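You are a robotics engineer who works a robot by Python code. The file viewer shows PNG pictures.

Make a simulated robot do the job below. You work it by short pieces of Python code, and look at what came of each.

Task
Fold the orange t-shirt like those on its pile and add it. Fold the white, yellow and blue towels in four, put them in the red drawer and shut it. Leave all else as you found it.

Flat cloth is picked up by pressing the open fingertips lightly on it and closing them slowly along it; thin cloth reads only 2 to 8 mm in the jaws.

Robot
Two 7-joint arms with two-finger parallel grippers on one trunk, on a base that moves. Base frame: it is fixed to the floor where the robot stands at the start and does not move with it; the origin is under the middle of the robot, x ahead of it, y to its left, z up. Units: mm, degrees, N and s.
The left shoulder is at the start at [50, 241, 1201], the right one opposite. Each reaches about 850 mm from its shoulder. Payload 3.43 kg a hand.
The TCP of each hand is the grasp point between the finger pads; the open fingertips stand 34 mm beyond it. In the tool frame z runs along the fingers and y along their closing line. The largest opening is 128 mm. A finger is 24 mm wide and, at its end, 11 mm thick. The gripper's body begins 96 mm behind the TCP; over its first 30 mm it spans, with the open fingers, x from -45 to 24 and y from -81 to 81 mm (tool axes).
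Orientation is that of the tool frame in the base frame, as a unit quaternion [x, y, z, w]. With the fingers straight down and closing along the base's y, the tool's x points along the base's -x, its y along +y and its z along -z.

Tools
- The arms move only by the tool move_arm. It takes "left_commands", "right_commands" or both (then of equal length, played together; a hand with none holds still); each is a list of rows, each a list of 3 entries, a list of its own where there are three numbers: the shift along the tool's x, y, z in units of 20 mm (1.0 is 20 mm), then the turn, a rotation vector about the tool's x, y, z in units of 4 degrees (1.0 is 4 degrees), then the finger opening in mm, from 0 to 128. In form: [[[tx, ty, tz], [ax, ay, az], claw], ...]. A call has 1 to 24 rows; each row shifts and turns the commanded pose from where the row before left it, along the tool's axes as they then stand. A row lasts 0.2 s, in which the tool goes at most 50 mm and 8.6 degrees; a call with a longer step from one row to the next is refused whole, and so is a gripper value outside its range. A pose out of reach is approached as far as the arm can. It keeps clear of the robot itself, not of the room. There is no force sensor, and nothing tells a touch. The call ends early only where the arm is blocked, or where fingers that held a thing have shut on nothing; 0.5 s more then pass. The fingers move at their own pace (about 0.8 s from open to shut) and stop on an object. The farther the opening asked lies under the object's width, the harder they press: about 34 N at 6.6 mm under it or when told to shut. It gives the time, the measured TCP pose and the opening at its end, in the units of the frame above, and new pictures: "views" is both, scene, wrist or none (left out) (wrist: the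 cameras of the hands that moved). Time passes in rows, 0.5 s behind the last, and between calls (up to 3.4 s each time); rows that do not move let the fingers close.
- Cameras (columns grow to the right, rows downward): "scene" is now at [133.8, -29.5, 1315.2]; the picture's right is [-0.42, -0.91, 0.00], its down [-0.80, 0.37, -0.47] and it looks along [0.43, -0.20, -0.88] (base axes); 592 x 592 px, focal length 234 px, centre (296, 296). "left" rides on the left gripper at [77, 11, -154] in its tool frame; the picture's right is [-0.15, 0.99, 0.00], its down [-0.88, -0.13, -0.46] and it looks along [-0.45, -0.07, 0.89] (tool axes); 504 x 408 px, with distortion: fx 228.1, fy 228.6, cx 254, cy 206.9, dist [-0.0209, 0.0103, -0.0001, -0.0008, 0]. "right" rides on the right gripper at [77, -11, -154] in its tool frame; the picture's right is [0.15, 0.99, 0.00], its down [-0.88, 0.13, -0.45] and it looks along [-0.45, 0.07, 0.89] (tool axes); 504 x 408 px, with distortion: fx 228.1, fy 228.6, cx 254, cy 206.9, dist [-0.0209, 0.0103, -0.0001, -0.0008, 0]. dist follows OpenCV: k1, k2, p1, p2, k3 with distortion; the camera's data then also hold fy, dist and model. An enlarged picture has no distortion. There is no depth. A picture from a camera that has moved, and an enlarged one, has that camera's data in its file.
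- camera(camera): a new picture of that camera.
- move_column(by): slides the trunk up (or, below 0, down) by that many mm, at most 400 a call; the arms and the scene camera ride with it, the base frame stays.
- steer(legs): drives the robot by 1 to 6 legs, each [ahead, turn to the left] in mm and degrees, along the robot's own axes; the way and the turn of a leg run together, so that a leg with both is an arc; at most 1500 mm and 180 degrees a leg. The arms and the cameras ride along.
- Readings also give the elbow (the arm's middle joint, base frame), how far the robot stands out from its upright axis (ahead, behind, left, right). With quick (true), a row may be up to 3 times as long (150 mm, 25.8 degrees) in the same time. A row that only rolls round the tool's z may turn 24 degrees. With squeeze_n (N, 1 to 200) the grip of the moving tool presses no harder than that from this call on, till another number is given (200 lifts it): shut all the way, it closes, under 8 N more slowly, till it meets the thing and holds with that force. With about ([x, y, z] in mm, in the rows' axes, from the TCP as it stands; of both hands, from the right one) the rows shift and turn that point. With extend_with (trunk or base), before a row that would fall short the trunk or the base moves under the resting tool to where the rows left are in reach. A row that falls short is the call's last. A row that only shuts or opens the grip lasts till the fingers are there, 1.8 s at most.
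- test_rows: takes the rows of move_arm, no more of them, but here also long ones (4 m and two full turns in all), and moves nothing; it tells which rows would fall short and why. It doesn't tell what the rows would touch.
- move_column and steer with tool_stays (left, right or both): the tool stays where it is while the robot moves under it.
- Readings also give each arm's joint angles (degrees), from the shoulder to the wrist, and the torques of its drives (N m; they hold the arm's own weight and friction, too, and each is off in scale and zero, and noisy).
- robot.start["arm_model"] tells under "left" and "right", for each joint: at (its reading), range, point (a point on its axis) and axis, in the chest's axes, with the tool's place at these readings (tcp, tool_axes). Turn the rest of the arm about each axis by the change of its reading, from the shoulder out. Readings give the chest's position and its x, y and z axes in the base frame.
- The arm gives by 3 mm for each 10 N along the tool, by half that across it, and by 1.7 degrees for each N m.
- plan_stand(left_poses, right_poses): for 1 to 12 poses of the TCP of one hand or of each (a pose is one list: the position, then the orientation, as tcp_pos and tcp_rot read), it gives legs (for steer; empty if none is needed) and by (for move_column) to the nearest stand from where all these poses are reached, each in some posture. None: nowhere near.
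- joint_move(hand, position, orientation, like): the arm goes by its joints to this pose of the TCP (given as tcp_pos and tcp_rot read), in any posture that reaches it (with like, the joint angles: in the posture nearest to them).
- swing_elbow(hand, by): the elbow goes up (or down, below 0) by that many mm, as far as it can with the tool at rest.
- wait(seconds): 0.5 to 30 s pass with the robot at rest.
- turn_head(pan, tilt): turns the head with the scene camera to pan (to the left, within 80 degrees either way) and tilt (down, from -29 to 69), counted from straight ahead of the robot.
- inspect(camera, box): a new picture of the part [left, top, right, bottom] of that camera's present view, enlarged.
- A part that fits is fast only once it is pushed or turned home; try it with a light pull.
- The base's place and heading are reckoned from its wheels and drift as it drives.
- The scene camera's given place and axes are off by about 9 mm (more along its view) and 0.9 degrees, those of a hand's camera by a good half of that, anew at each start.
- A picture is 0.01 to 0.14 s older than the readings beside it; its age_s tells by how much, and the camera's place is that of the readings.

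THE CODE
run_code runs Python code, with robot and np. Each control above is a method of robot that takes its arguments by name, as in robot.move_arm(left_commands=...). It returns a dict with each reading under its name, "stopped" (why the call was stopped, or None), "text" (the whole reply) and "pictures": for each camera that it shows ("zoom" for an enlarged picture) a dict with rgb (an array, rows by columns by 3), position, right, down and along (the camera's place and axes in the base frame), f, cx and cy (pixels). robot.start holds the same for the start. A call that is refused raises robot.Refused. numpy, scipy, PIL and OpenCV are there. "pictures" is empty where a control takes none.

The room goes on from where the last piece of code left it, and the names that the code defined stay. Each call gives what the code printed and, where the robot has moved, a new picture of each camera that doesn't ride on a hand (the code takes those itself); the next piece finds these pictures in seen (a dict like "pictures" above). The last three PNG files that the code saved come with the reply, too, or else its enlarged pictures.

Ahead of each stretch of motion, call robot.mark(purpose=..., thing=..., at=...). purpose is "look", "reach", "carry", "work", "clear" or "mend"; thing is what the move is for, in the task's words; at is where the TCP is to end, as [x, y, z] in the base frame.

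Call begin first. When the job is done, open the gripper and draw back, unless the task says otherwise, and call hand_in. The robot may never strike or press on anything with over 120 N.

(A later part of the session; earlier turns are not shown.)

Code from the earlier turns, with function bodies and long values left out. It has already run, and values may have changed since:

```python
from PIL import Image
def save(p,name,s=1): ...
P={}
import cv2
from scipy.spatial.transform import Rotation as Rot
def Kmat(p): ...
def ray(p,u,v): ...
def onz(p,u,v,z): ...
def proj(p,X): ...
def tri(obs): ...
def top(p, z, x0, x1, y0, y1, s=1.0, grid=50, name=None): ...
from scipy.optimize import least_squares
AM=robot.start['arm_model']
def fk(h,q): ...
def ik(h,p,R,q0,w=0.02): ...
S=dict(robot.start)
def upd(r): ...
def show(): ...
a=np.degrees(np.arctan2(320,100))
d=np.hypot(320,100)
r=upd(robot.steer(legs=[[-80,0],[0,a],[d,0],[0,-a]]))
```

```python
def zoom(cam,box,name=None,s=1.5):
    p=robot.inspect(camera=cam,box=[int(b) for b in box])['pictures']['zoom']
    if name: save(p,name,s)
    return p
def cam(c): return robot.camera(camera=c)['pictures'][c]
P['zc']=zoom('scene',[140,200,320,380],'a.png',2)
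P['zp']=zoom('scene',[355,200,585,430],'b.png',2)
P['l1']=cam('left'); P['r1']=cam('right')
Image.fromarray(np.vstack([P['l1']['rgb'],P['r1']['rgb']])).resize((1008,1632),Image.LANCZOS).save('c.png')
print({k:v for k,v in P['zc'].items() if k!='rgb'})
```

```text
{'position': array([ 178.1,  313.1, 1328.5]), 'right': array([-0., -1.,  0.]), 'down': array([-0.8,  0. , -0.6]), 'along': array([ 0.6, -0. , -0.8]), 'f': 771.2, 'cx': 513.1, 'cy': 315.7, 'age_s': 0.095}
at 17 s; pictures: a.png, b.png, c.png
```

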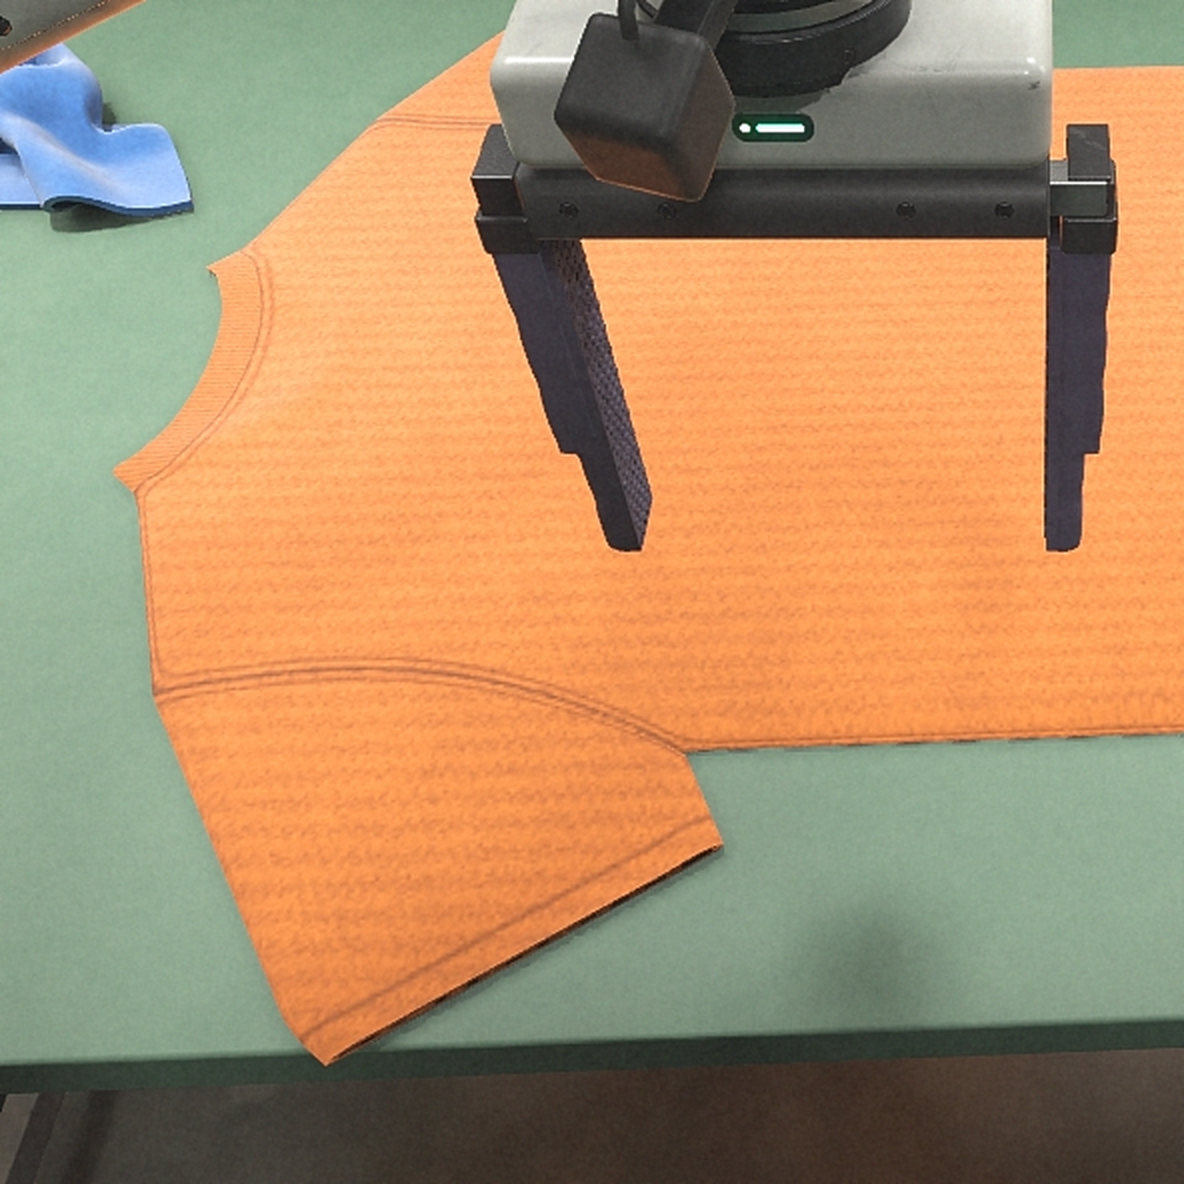

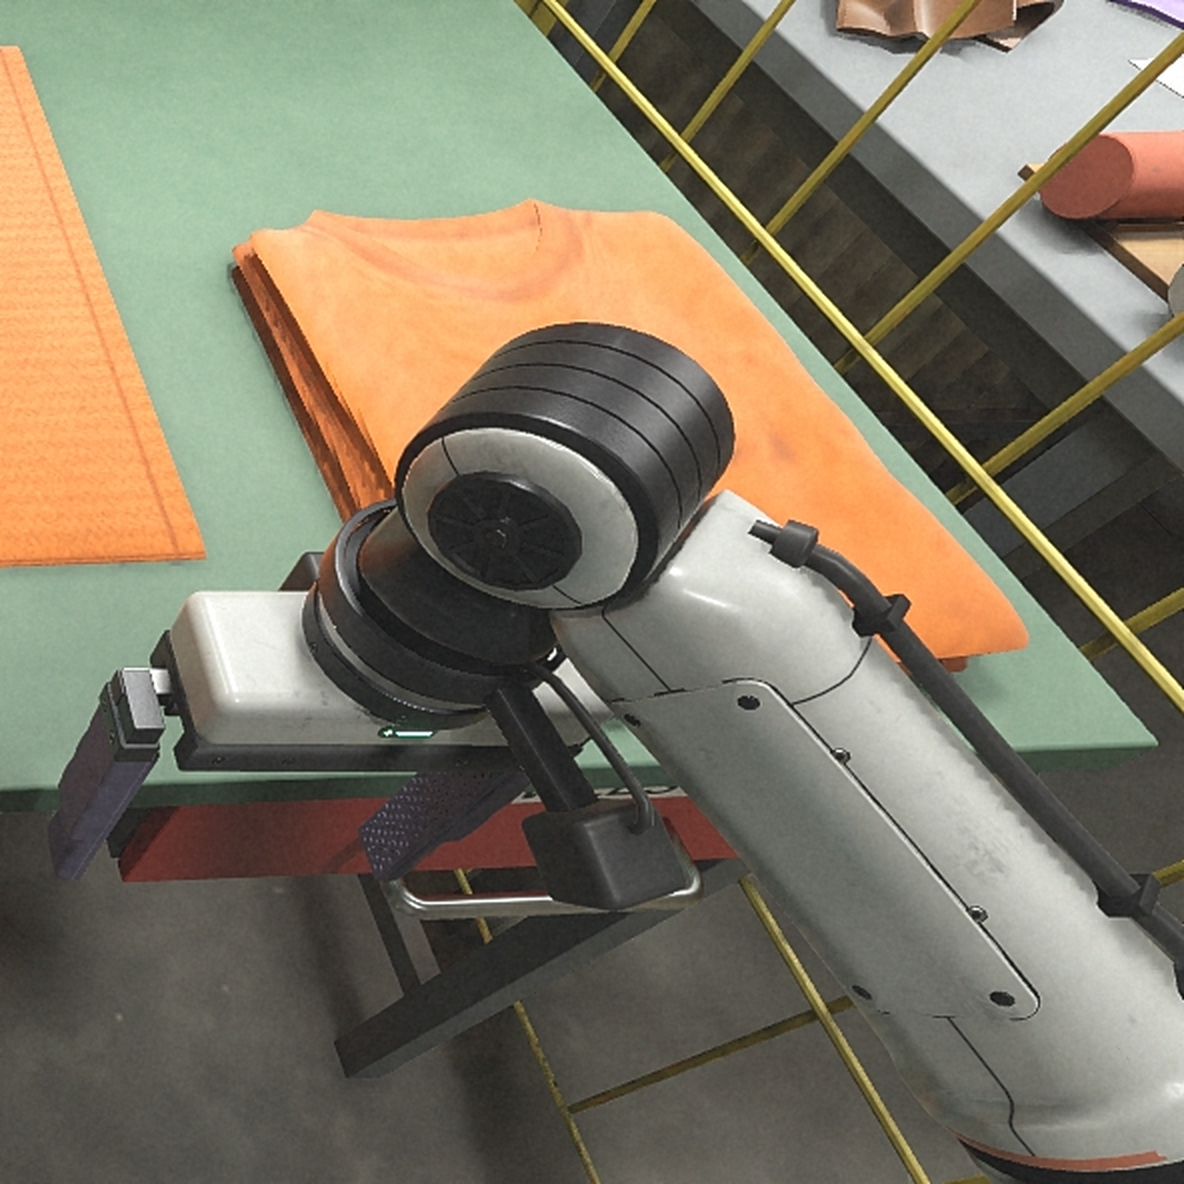

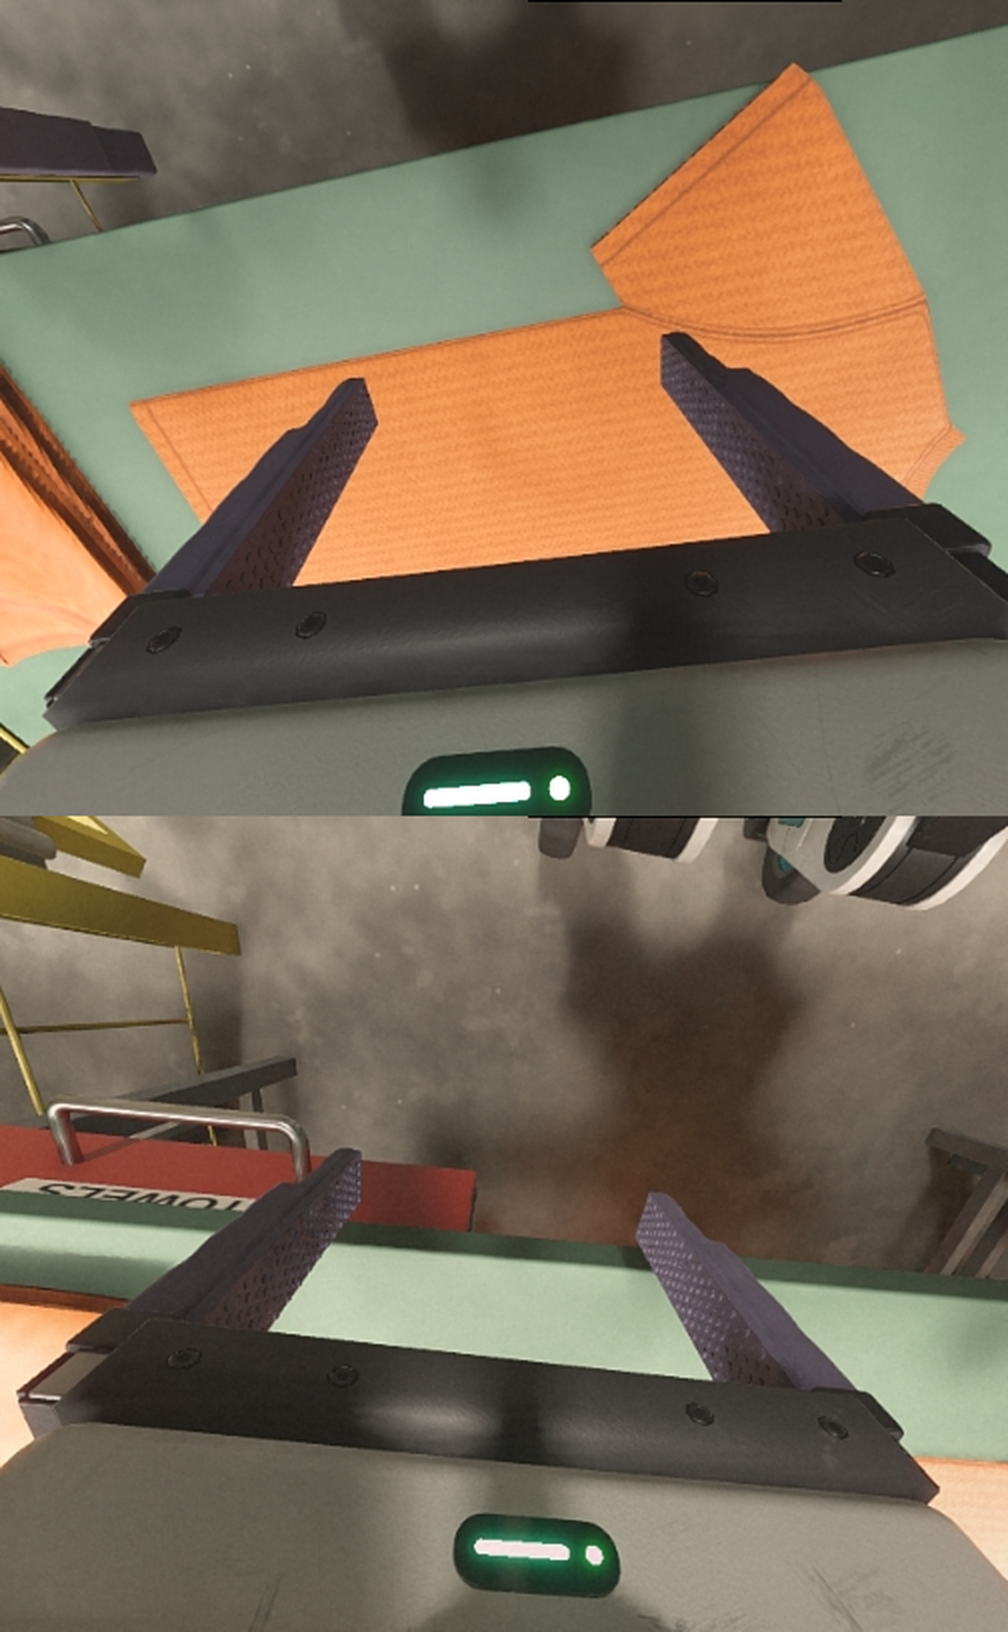

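```python
P['l1a']=zoom('left',[270,20,490,240],'a.png',2)
P['l1b']=zoom('left',[40,100,220,280],'b.png',2)
P['r1a']=zoom('right',[150,130,360,290],'c.png',2)
for k in('l1a','l1b','r1a'): print(P[k]['rgb'].shape,{a:b for a,b in P[k].items() if a in('f','fy','cx','cy')})
T={'l1':(np.array(S['left_tcp_pos']),Rot.from_quat(S['left_tcp_rot'])),'r1':(np.array(S['right_tcp_pos']),Rot.from_quat(S['right_tcp_rot']))}
```

```text
(408, 504, 3) {'f': 419.3, 'cx': 30.6, 'cy': 346.6}
(408, 504, 3) {'f': 513.7, 'cx': 533.2, 'cy': 242.3}
(408, 504, 3) {'f': 544.0, 'cx': 249.2, 'cy': 196.6}
at 17 s; pictures: a.png, b.png, c.png
```

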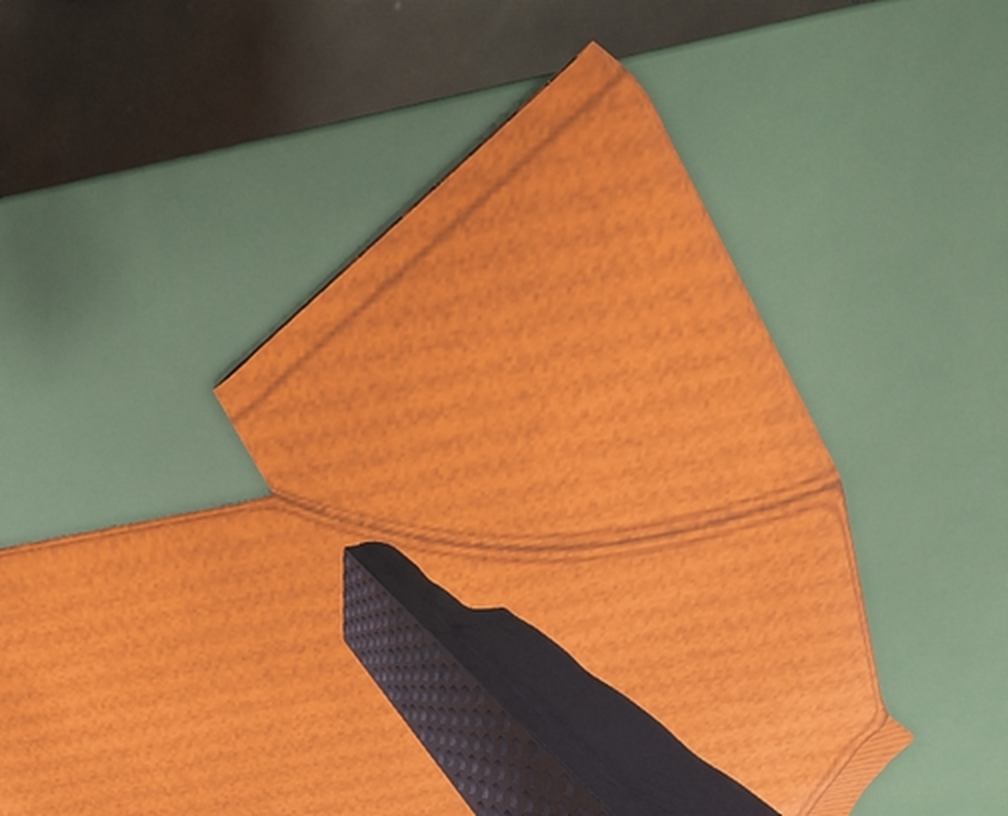

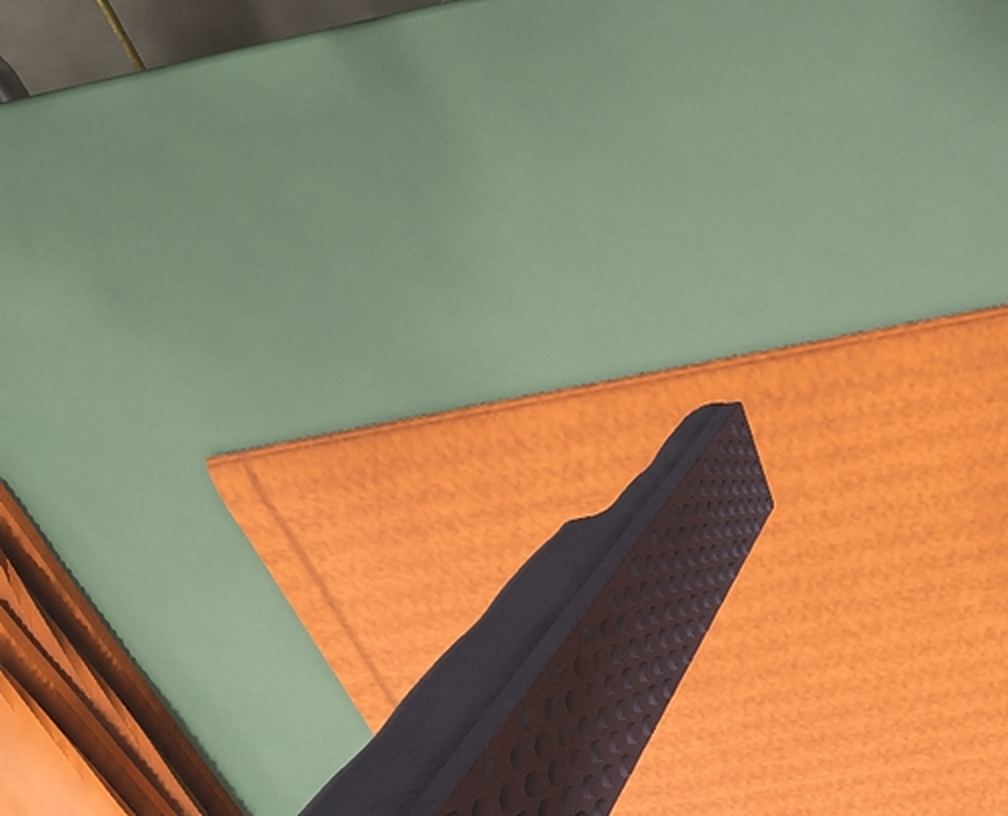

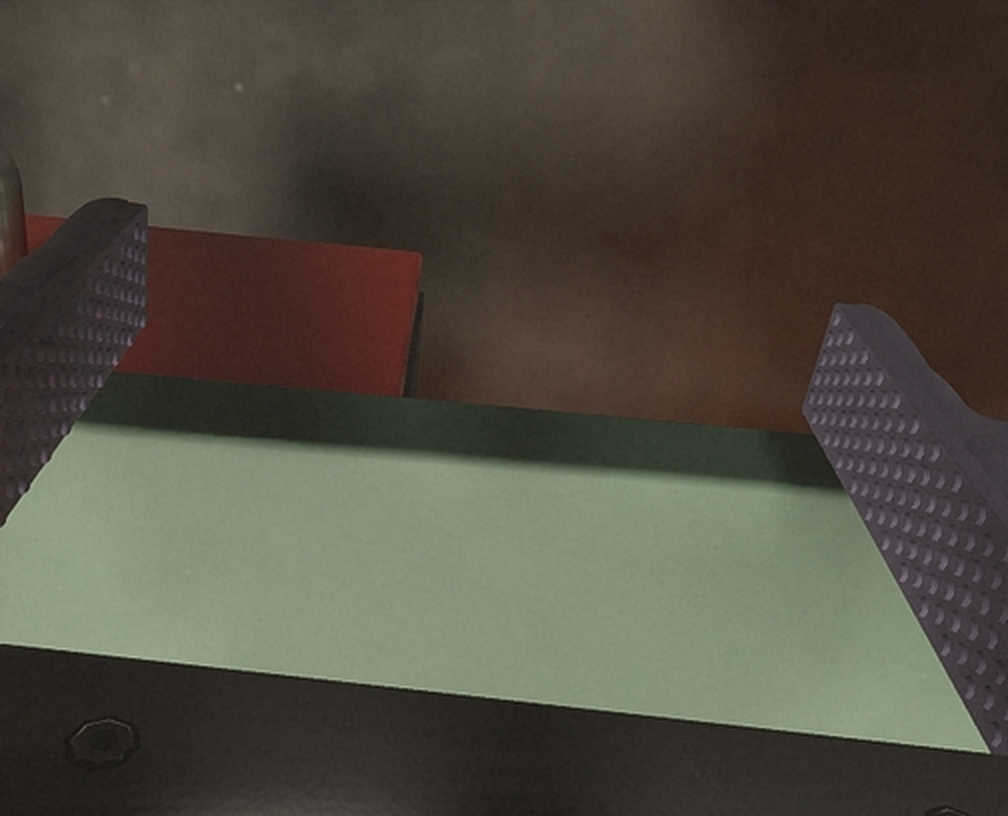

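```python
CAL={'scene':np.zeros(6),'left':np.zeros(6),'right':np.zeros(6)}
def fix(p,c,cal=None):
    v=(CAL if cal is None else cal)[c]
    A=np.stack([p['right'],p['down'],p['along']],1).astype(float)
    u,_,vt=np.linalg.svd(A);A=u@vt
    A2=A@Rot.from_rotvec(np.radians(v[3:])).as_matrix()
    q=dict(p);q['position']=np.array(p['position'])+A@v[:3];q['right'],q['down'],q['along']=A2.T
    return q
def tip(Tk,x,y,z=34): return Tk[0]+Tk[1].apply([x,y,z])
# (picture, camera, u,v (2x), landmark)
OBS=[('zc','scene',722,845,'S1'),('zc','scene',686,750,'A1'),('zc','scene',328,1064,'T1'),('zc','scene',113,471,'C1'),('zc','scene',154,695,'P1'),
('zp','scene',205,557,'H1'),
('l1a','left',214,388,'S1'),('l1a','left',272,493,'A1'),('l1a','left',593,41,'T1'),('l1a','left',914,738,'C1'),('l1a','left',840,477,'P1'),('l1b','left',206,459,'H1'),
('zp','scene',122,881,'D1'),('r1a','right',422,252,'D1')]
KN=[('zc','scene',641,549,tip(T['l1'],12,64.1)),('zc','scene',652,497,tip(T['l1'],-12,64.1)),('zc','scene',1046,549,tip(T['l1'],12,-64.1)),
('l1a','left',345,549,tip(T['l1'],12,64.1)),('l1a','left',344,639,tip(T['l1'],-12,64.1)),
('l1b','left',741,403,tip(T['l1'],12,-64.1)),('l1b','left',773,504,tip(T['l1'],-12,-64.1)),
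('r1a','right',147,206,tip(T['r1'],12,-64.1)),('r1a','right',147,323,tip(T['r1'],-12,-64.1)),
('r1a','right',836,304,tip(T['r1'],12,64.1)),('r1a','right',803,411,tip(T['r1'],-12,64.1)),
('zp','scene',378,877,tip(T['r1'],12,-64.1)),('zp','scene',359,828,tip(T['r1'],-12,-64.1))]
FLAT=['S1','A1','C1','P1','H1']
for k,c,u,v,X in KN: print(k,(u,v),proj(P[k],X)[0]*2)
def BA():
    names=sorted({o[4] for o in OBS})
    X0=np.array([tri([(P[o[0]],o[2]/2,o[3]/2) for o in OBS if o[4]==n])[0] for n in names])
    def res(x):
        cal={'scene':x[0:6],'left':x[6:12],'right':x[12:18]};zt=x[18];X=dict(zip(names,x[19:].reshape(-1,3)))
        r=[]
        for k,c,u,v,n in OBS: r+=list((proj(fix(P[k],c,cal),X[n])[0]-[u/2,v/2])/P[k]['f']/0.002)
        for k,c,u,v,Y in KN: r+=list((proj(fix(P[k],c,cal),Y)[0]-[u/2,v/2])/P[k]['f']/0.003)
        for n in FLAT: r.append((X[n][2]-zt)/1.0)
        r+=list(x[0:3]/6)+list(x[3:6]/.6)+list(x[6:9]/3.5)+list(x[9:12]/.35)+list(x[12:15]/3.5)+list(x[15:18]/.35)
        return np.array(r)
    s=least_squares(res,np.r_[np.zeros(18),765,X0.ravel()])
    cov=np.linalg.inv(s.jac.T@s.jac)
    print('cost',s.cost,'zt',s.x[18],'+-',cov[18,18]**.5)
    print(np.round(s.x[:18].reshape(3,6),2).tolist()); print(np.round(s.fun,1))
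    CAL.update(scene=s.x[0:6],left=s.x[6:12],right=s.x[12:18])
    return dict(zip(names,s.x[19:].reshape(-1,3)))
LM=BA();print(LM)
```

```text
zc (641, 549) [649.8 511.1]
zc (652, 497) [660.4 457.5]
zc (1046, 549) [1047.7  510.3]
l1a (345, 549) [329.8 544. ]
l1a (344, 639) [330.  638.8]
l1b (741, 403) [735.9 394.2]
l1b (773, 504) [769.6 501. ]
r1a (147, 206) [150.4 202.6]
r1a (147, 323) [150.1 325.5]
r1a (836, 304) [849.5 301.2]
r1a (803, 411) [813.6 414.2]
zp (378, 877) [367.7 841.7]
zp (359, 828) [349.6 791. ]
cost 8.661417013057115 zt 802.530964764232 +- 2.8135411900961307
[[2.04, -7.48, 6.72, 0.62, -0.14, -0.09], [-1.68, -1.37, 3.43, -0.06, -0.12, 0.15], [1.32, 0.03, -2.76, -0.04, 0.04, -0.03]]
[ 0.2 -0.1 -0.1  0.3 -0.3 -0.1 -0.1 -0.2  0.3  0.5 -0.1 -0.3  0.1 -0.1
 -0.1  0.1 -0.1 -0.  -0.1 -0.1  0.2  0.2 -0.1 -0.2  0.   0.  -0.   0.
  0.3  0.   0.4 -0.6 -0.1 -0.  -0.5 -1.3 -0.2  1.2 -0.  -1.1  0.8  1.2
  0.1 -0.6 -0.   0.7  0.3 -0.7 -0.3  0.6 -0.3  0.5 -0.2 -0.4 -0.   0.1
  0.   0.1 -0.1  0.3 -1.2  1.1  1.  -0.2 -0.1 -0.5 -0.4  1.  -0.2 -0.3
  0.4  0.4  0.  -0.8 -0.1  0.1 -0.1]
{'A1': array([547.6, 440.7, 802.6]), 'C1': array([716.5, 730.4, 802.5]), 'D1': array([446.2,  52.4, 627.6]), 'H1': array([556.1,  28.8, 802.4]), 'P1': array([581.6, 667.2, 802.6]), 'S1': array([502.8, 421.4, 802.5]), 'T1': array([417.1, 554. , 801.7])}
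at 17 s; pictures: none, as the robot has not moved
```

```python
CAM={'s':'scene','z':'scene','l':'left','r':'right'}
def F(k): return fix(P[k],CAM[k[0]])
print(tri([(F('s0'),207.5,273),(F('s1'),346.5,318),(F('l0'),245,184)]))
print(tri([(F('s1'),346.5,318),(F('l0'),245,184)]))
print('handle', tri([(F('r0'),257,181),(F('l0'),96,107)]), tri([(F('r0'),361,193),(F('l0'),178,91)]))
top(F('s4'),802,380,1200,-450,1150,s=0.9,name='a.png')
P['zp0']=None
top(F('s1'),835,400,900,-450,50,s=1.6,name='b.png')
top(F('s0'),835,400,900,-450,50,s=1.6,name='c.png');
for n,(u,v) in dict(H2=(20,47),TR=(1158,743)).items(): print(n,onz(F('zp'),u/2,v/2,802))
for n,(u,v) in dict(C2=(207,266),P2=(375,122),N1=(135,492),N2=(245,251)).items(): print(n,onz(F('zc'),u/2,v/2,802))
```

```text
(array([552.6,  30.7, 806. ]), [0.9, 1.8, 1.3])
(array([551.2,  30.9, 809.4]), [1.4, 1.4])
handle (array([ 406.3, -224.3,  692.7]), [0.1, 0.1]) (array([403.3, -68.3, 690.4]), [0.5, 0.5])
H2 [1050.5   30.9  802. ]
TR [ 434.5 -394.7  802. ]
C2 [870.3 732.3 802. ]
P2 [1002.9  673.5  802. ]
N1 [702.4 715.5 802. ]
N2 [882.6 715.6 802. ]
at 17 s; pictures: a.png, b.png, c.png
```

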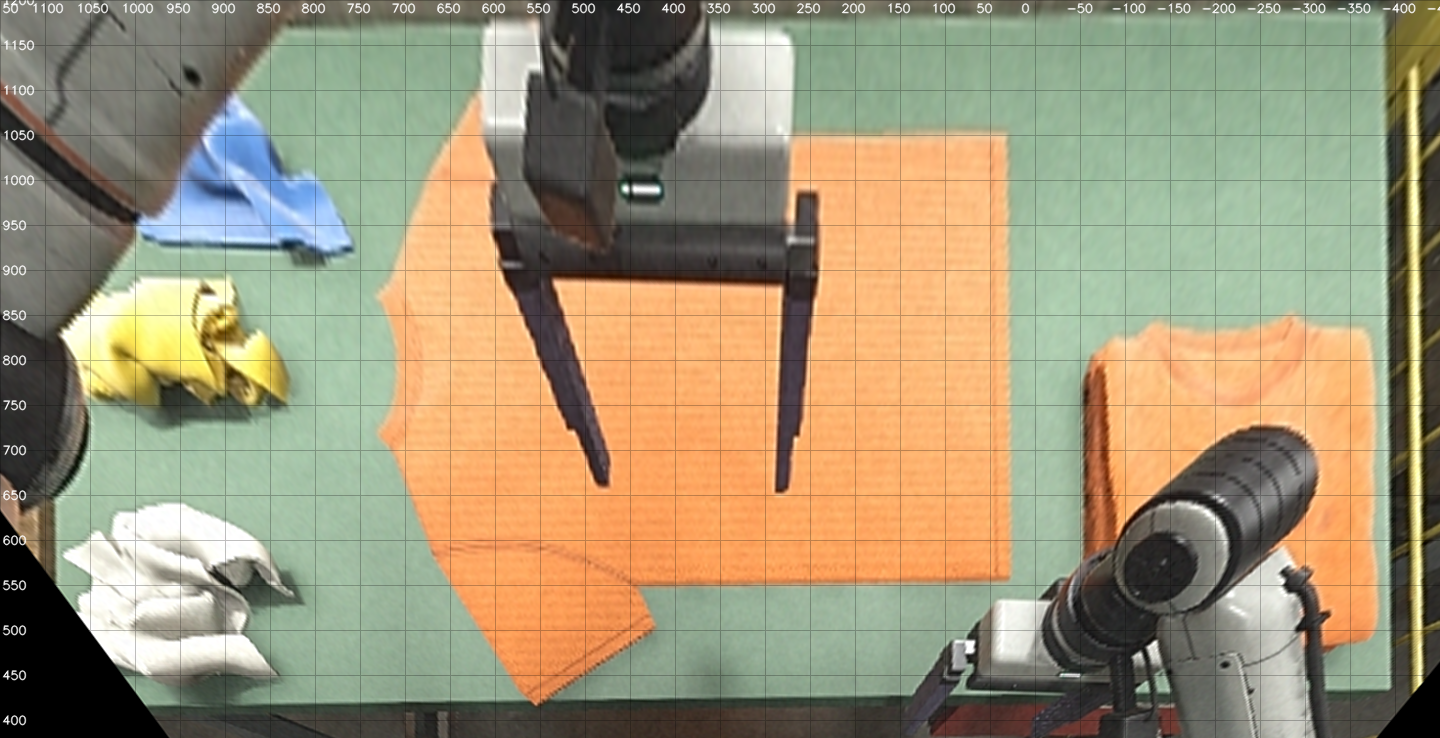

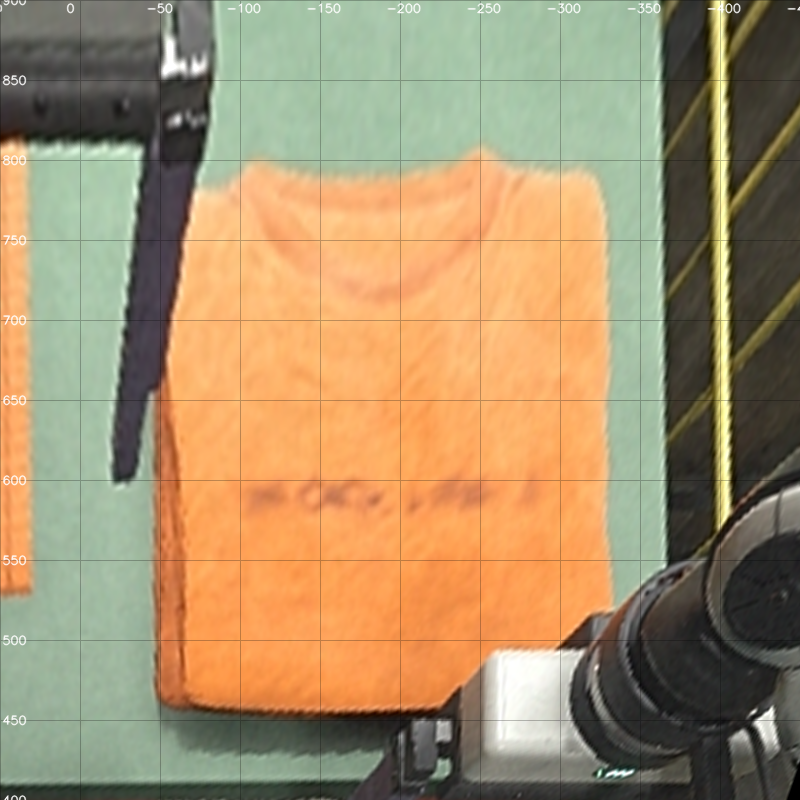

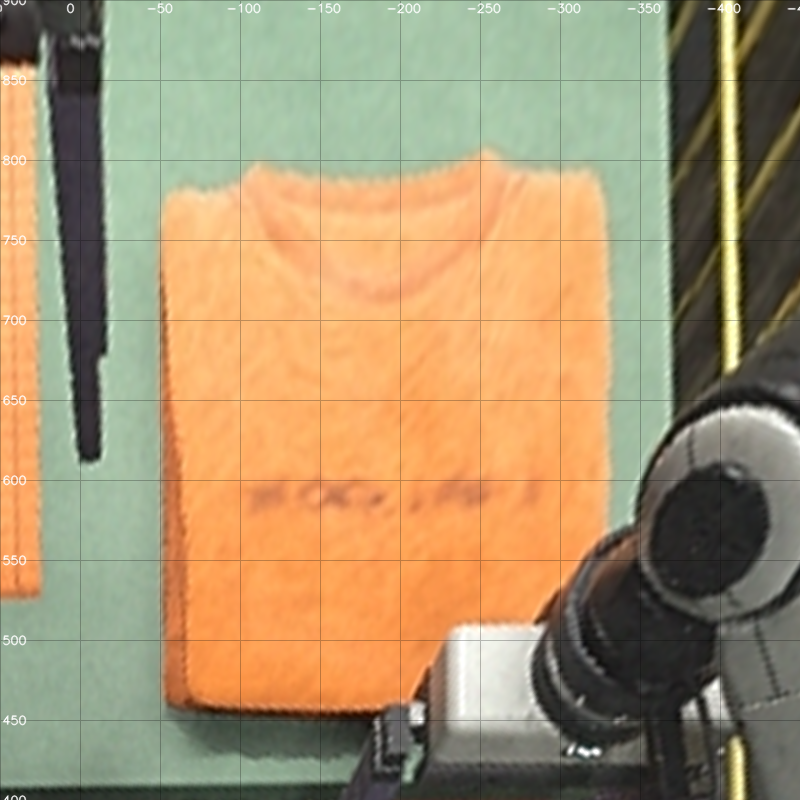

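```python
P['zw']=zoom('scene',[0,270,110,380],'a.png',2)
P['zy']=zoom('scene',[60,180,175,295],'b.png',2)
P['zs']=zoom('scene',[170,290,260,380],'c.png',2)
```

```text
at 17 s; pictures: a.png, b.png, c.png
```

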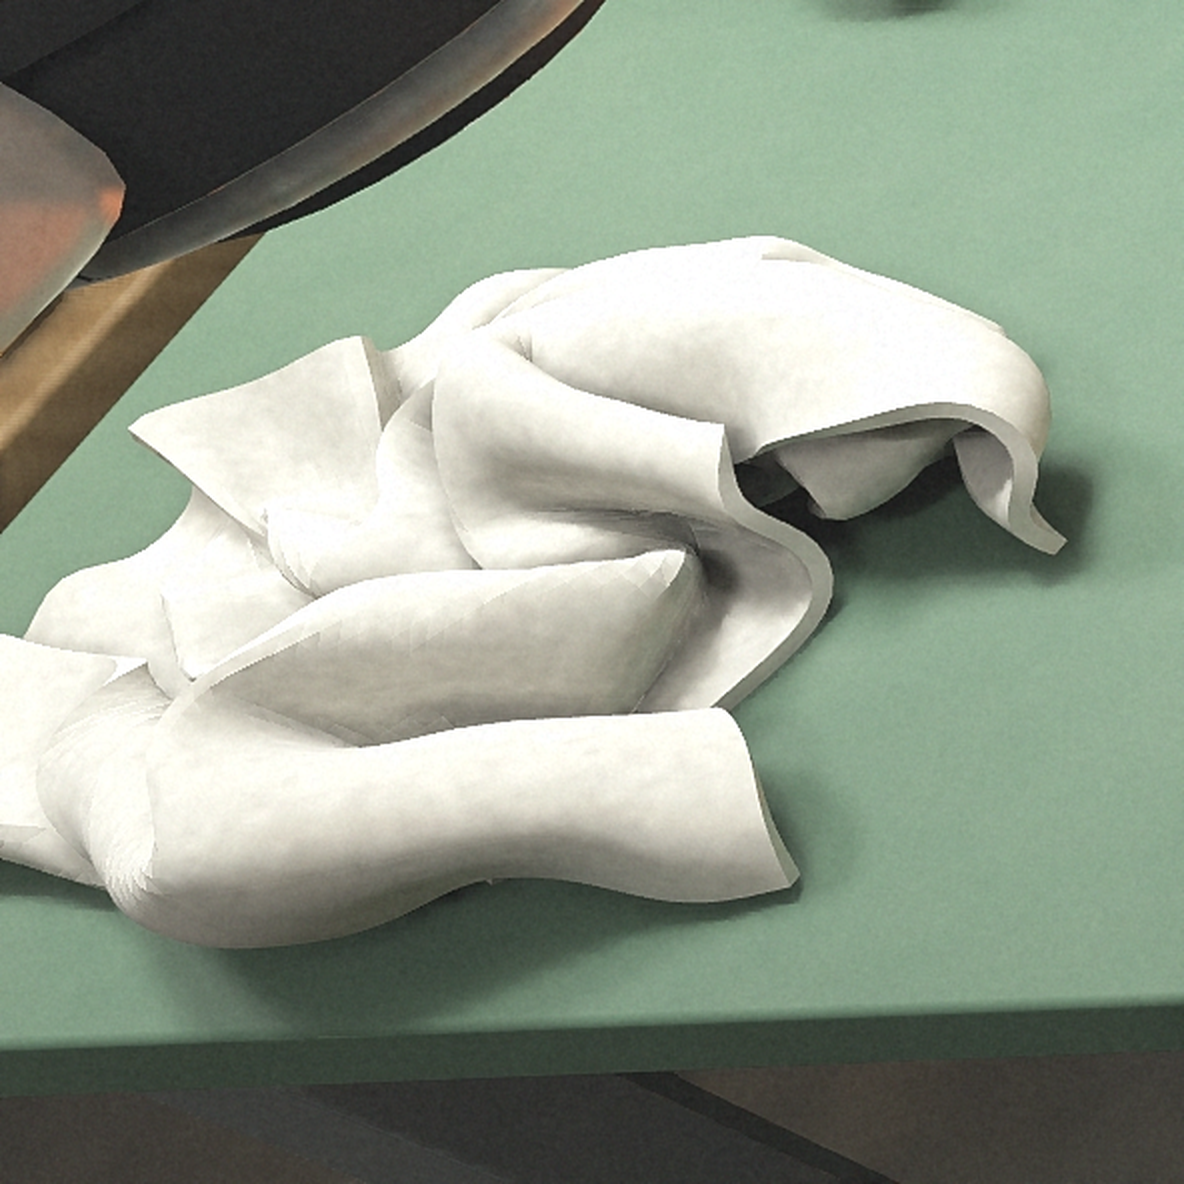

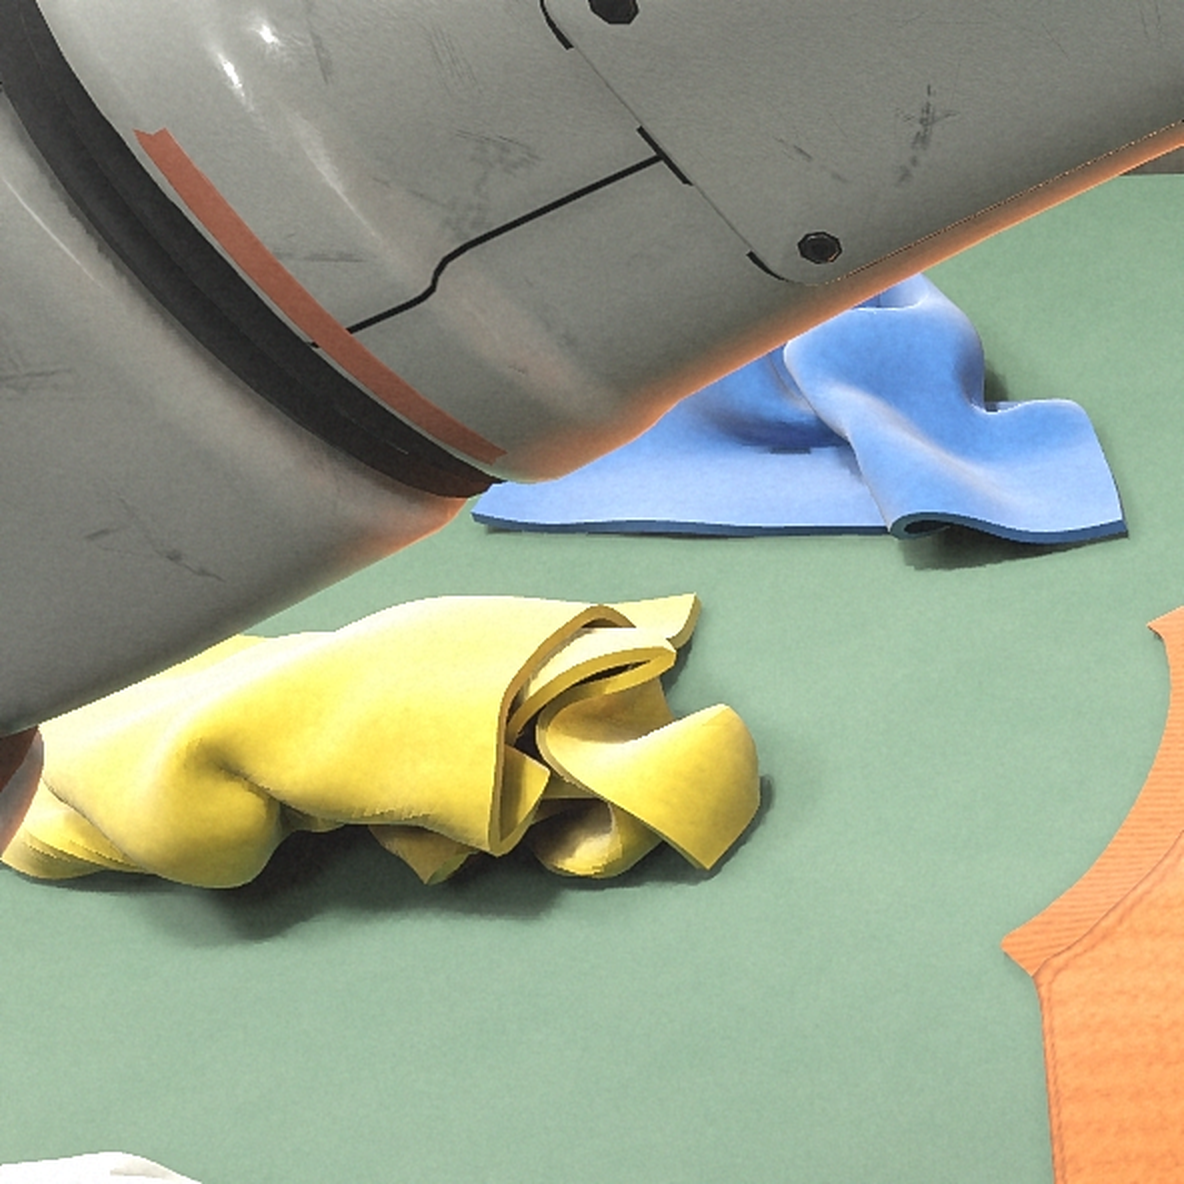

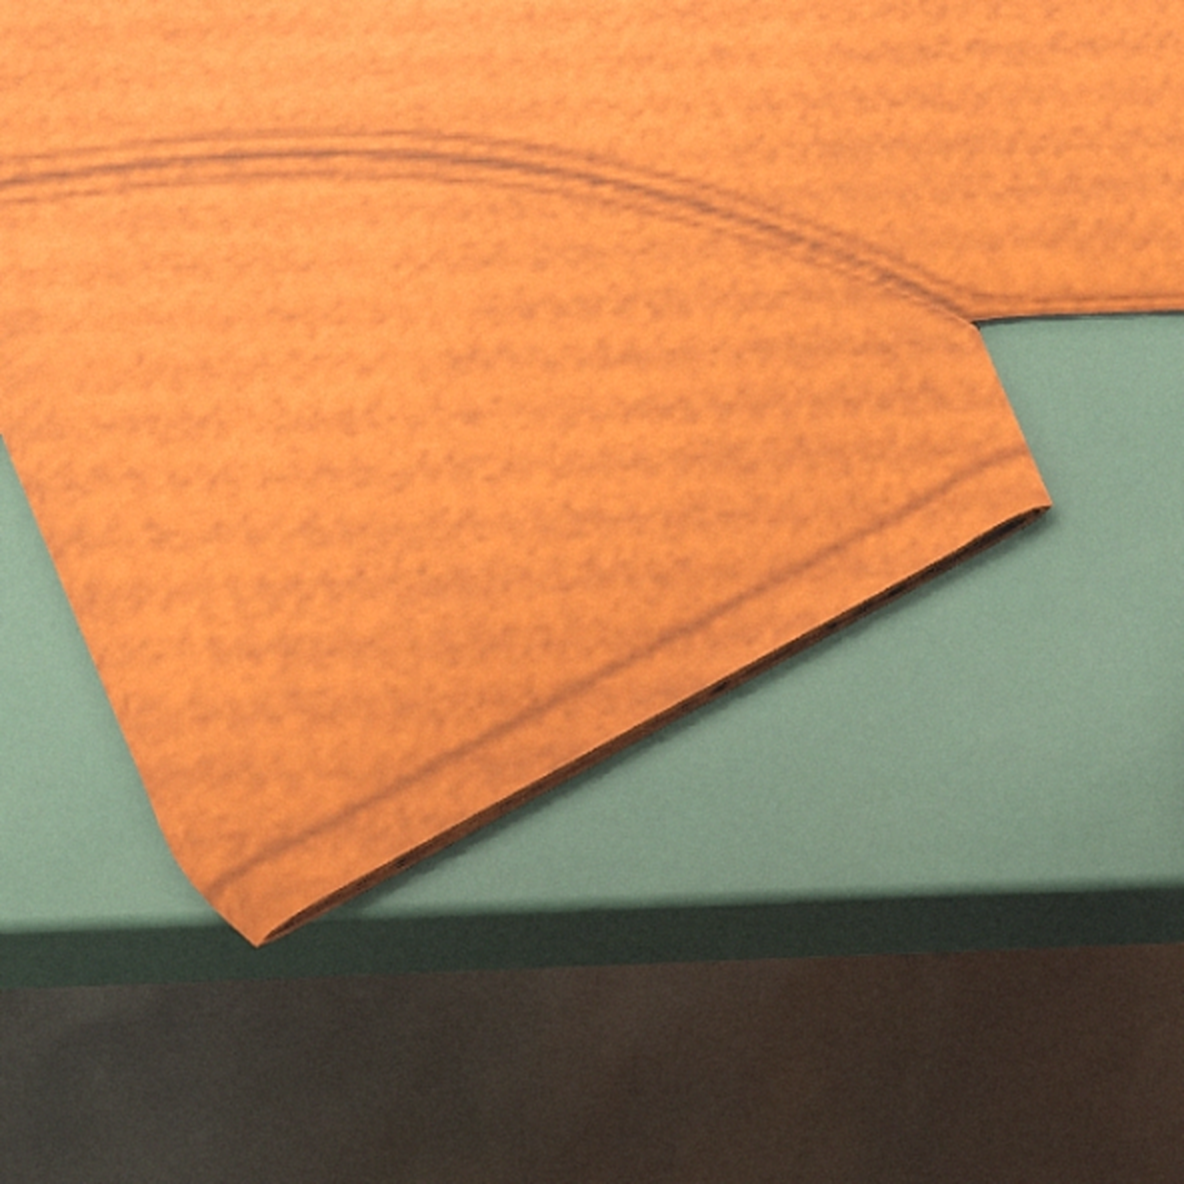

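```python
R0=Rot.from_matrix(np.diag([-1.,1,-1]))
def ori(yaw=0,pitch=0,roll=0,spin=0):
    # pitch>0: fingers point ahead (along yaw); roll>0: fingers point to the left; spin about the fingers (ccw from above)
    return Rot.from_euler('z',yaw,degrees=True)*Rot.from_euler('y',-pitch,degrees=True)*Rot.from_euler('x',roll,degrees=True)*Rot.from_euler('z',spin,degrees=True)*R0
def meas(h): return np.array(S[h+'_tcp_pos'],float),Rot.from_quat(S[h+'_tcp_rot'])
CMD={};OP={'left':128,'right':128}
def sync(*hs):
    for h in hs or('left','right'): CMD[h]=meas(h)
sync()
def tipof(h): 
    p,R=meas(h); return p+R.apply([0,0,34])
def W(tip,R,op): return (np.array(tip,float)-R.apply([0,0,34]),R,op)   # waypoint given by the fingertips' middle
def low(R,op=0):  # how far the lowest fingertip corner is under the tips' middle
    return max(-R.apply([sx*12,sy*(op/2+11),0])[2] for sx in(-1,1) for sy in(-1,1))
def plan(left=None,right=None,v=40,w=7.5,n=None):
    wp={h:x for h,x in(('left',left),('right',right)) if x}
    K=len(next(iter(wp.values()))); assert all(len(x)==K for x in wp.values())
    cur={h:(CMD[h][0].copy(),CMD[h][1],OP[h]) for h in wp}; seq={h:[] for h in wp}
    vs=v if hasattr(v,'__len__') else [v]*K; ns=n if n is not None else [1]*K
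    for k in range(K):
        N=ns[k]
        for h in wp:
            p,R,o=wp[h][k]
            N=max(N,int(np.ceil(np.linalg.norm(p-cur[h][0])/vs[k]-1e-6)),int(np.ceil(np.degrees((cur[h][1].inv()*R).magnitude())/w-1e-6)))
        for h in wp:
            p,R,o=wp[h][k];p0,Ra,o0=cur[h];rv=(Ra.inv()*R).as_rotvec()
            t0=p0+Ra.apply([0,0,34]);t1=p+R.apply([0,0,34])
            for i in range(1,N+1):
                f=i/N;Ri=Ra*Rot.from_rotvec(rv*f)
                seq[h].append((t0+(t1-t0)*f-Ri.apply([0,0,34]),Ri,o0+(o-o0)*f))
            cur[h]=(p,R,o)
    return seq
def rows(h,seq,start=None):
    p,R=start or CMD[h];out=[]
    for p1,R1,o in seq:
        out.append([[float(a) for a in R.inv().apply(p1-p)/20],[float(a) for a in np.degrees((R.inv()*R1).as_rotvec())/4],float(np.clip(o,0,128))]);p,R=p1,R1
    return out
def test(left=None,right=None):
    kw={h+'_commands':rows(h,x) for h,x in(('left',left),('right',right)) if x}
    t=robot.test_rows(**kw)['text'];print(t);return t
def go(left=None,right=None,v=40,w=7.5,n=None,**kw):
    seq=plan(left,right,v,w,n);N=len(next(iter(seq.values())))
    nc=int(np.ceil(N/24));sz=int(np.ceil(N/nc))
    for a in range(0,N,sz):
        r=upd(robot.move_arm(**{h+'_commands':rows(h,s[a:a+sz]) for h,s in seq.items()},**kw))
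        bad=bool(r.get('stopped'))
        for h,s in seq.items():
            p,R,o=s[min(a+sz,N)-1];CMD[h]=(p,R);OP[h]=o
            e=meas(h)[0]-p;ea=np.degrees((R.inv()*meas(h)[1]).magnitude())
            if np.linalg.norm(e)>12 or ea>5: bad=True
            if a+sz>=N or bad: print(h,'tip',tipof(h),'err',e,'ang %.1f'%ea,'open',S[h+'_opening'],'elb',S[h+'_elbow'],'q',S[h+'_joint angles'])
        if bad:
            print('!! ended short:',r['text'].split('time_s')[0], r['text'][-400:]); sync(*seq.keys()); raise RuntimeError('short')
    return r
def reach(h,wp,base=None,zc=None,q0=None):
    b=base or S['robot x, y, heading'];zc=zc or S['chest position'][2]
    Rb=Rot.from_euler('z',b[2],degrees=True);q=np.array(q0 if q0 is not None else S[h+'_joint angles'],float)
    for p,R,o in wp:
        q,e=ik(h,Rb.inv().apply(p-[b[0],b[1],zc]),(Rb.inv()*R).as_matrix(),q)
        print(h,p,'err %.1f'%e,'q',np.round(q),'elb',Rb.apply(fk(h,q)[2][3])+[b[0],b[1],zc])
L=[W([465,539,840],ori(0,25),50),W([465,514,803],ori(0,25),0),W([370,514,850],ori(0,10),0),W([280,514,890],ori(0,0),0),W([400,514,990],ori(0,0),0)]
Rr=[W([577,68,840],ori(0,25),50),W([577,93,803],ori(0,25),0),W([480,93,825],ori(0,15),0),W([385,93,840],ori(0,10),0),W([445,93,885],ori(0,0),0)]
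reach('left',L);reach('right',Rr);test(L,Rr)
```

```text
left [450.6 539.  870.8] err 0.0 q [ 63.  61. -86. 130.  43. -76.  75.] elb [ 237.2  814.3 1125.9]
left [450.6 514.  833.8] err 0.0 q [ 60.  55. -89. 126.  37. -76.  80.] elb [ 255.2  793.8 1101.9]
left [364.1 514.  883.5] err 0.0 q [ 65.  58. -84. 137.  60. -87.  80.] elb [ 251.2  805.7 1127.7]
left [280. 514. 924.] err 12.0 q [ 71.  59. -82. 144.  80. -94.  86.] elb [ 255.5  807.6 1146.4]
left [ 400.  514. 1024.] err 0.0 q [  85.   52.  -72.  123.   95. -103.   72.] elb [ 290.8  784.9 1188.5]
right [562.6  68.  870.8] err 0.0 q [ 33.  32. -32. 103.  31. -92.  32.] elb [223.6 -82.7 982.8]
right [562.6  93.  833.8] err 0.0 q [ 31.  29. -36. 100.  27. -87.  35.] elb [221.3 -69.1 972. ]
right [471.2  93.  857.8] err 0.0 q [  27.   33.  -33.  115.   36. -104.   41.] elb [200.1 -90.1 972.9]
right [379.1  93.  873.5] err 0.0 q [  20.   38.  -30.  131.   41. -113.   49.] elb [ 163.1 -109.9  969.6]
right [445.  93. 919.] err 0.0 q [  46.   38.  -43.  111.   62. -115.   51.] elb [ 256.8 -109.4 1036.8]
left hand would fall short: row 4 (row 4: joint 4 at its end (1 is at the shoulder); short by 37.0 mm and 4.0 degrees; another posture of the arm reaches the last pose; with extend_with the robot looks for a place from which the rows are in reach)
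at 17 s; pictures: scene
```

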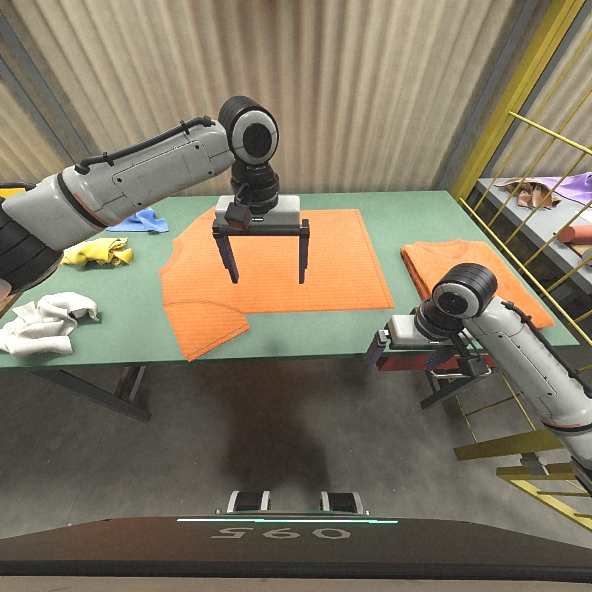

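```python
robot.mark(purpose='reach',thing='orange t-shirt (near sleeve and hem corner)',at=[563,68,833])
go(left=[W([505,430,930],ori(0,8),100),W([467,539,835],ori(0,25),50)],right=[W([420,70,860],ori(0,8),100),W([579,68,835],ori(0,25),50)])
P['l2']=cam('left');P['r2']=cam('right');P['s5']=cam('scene')
T['l2']=meas('left');T['r2']=meas('right')
save(P['l2'],'a.png',2);save(P['r2'],'b.png',2)
P['z5']=zoom('scene',[150,200,430,400],'c.png',2)
```

```text
left tip [466.5 538.9 835.4] err [-0.4 -0.2  0.4] ang 0.2 open 50.0 elb [239.0, 814.0, 1123.0] q [61.8, 60.9, -85.4, 129.4, 42.4, -76.1, 75.4]
right tip [578.6  67.6 835.3] err [-0.4 -0.3  0.3] ang 0.2 open 50.0 elb [231.0, -109.0, 1011.0] q [38.3, 37.7, -42.0, 102.2, 37.1, -86.1, 38.8]
at 19 s; pictures: scene, a.png, b.png, c.png
```

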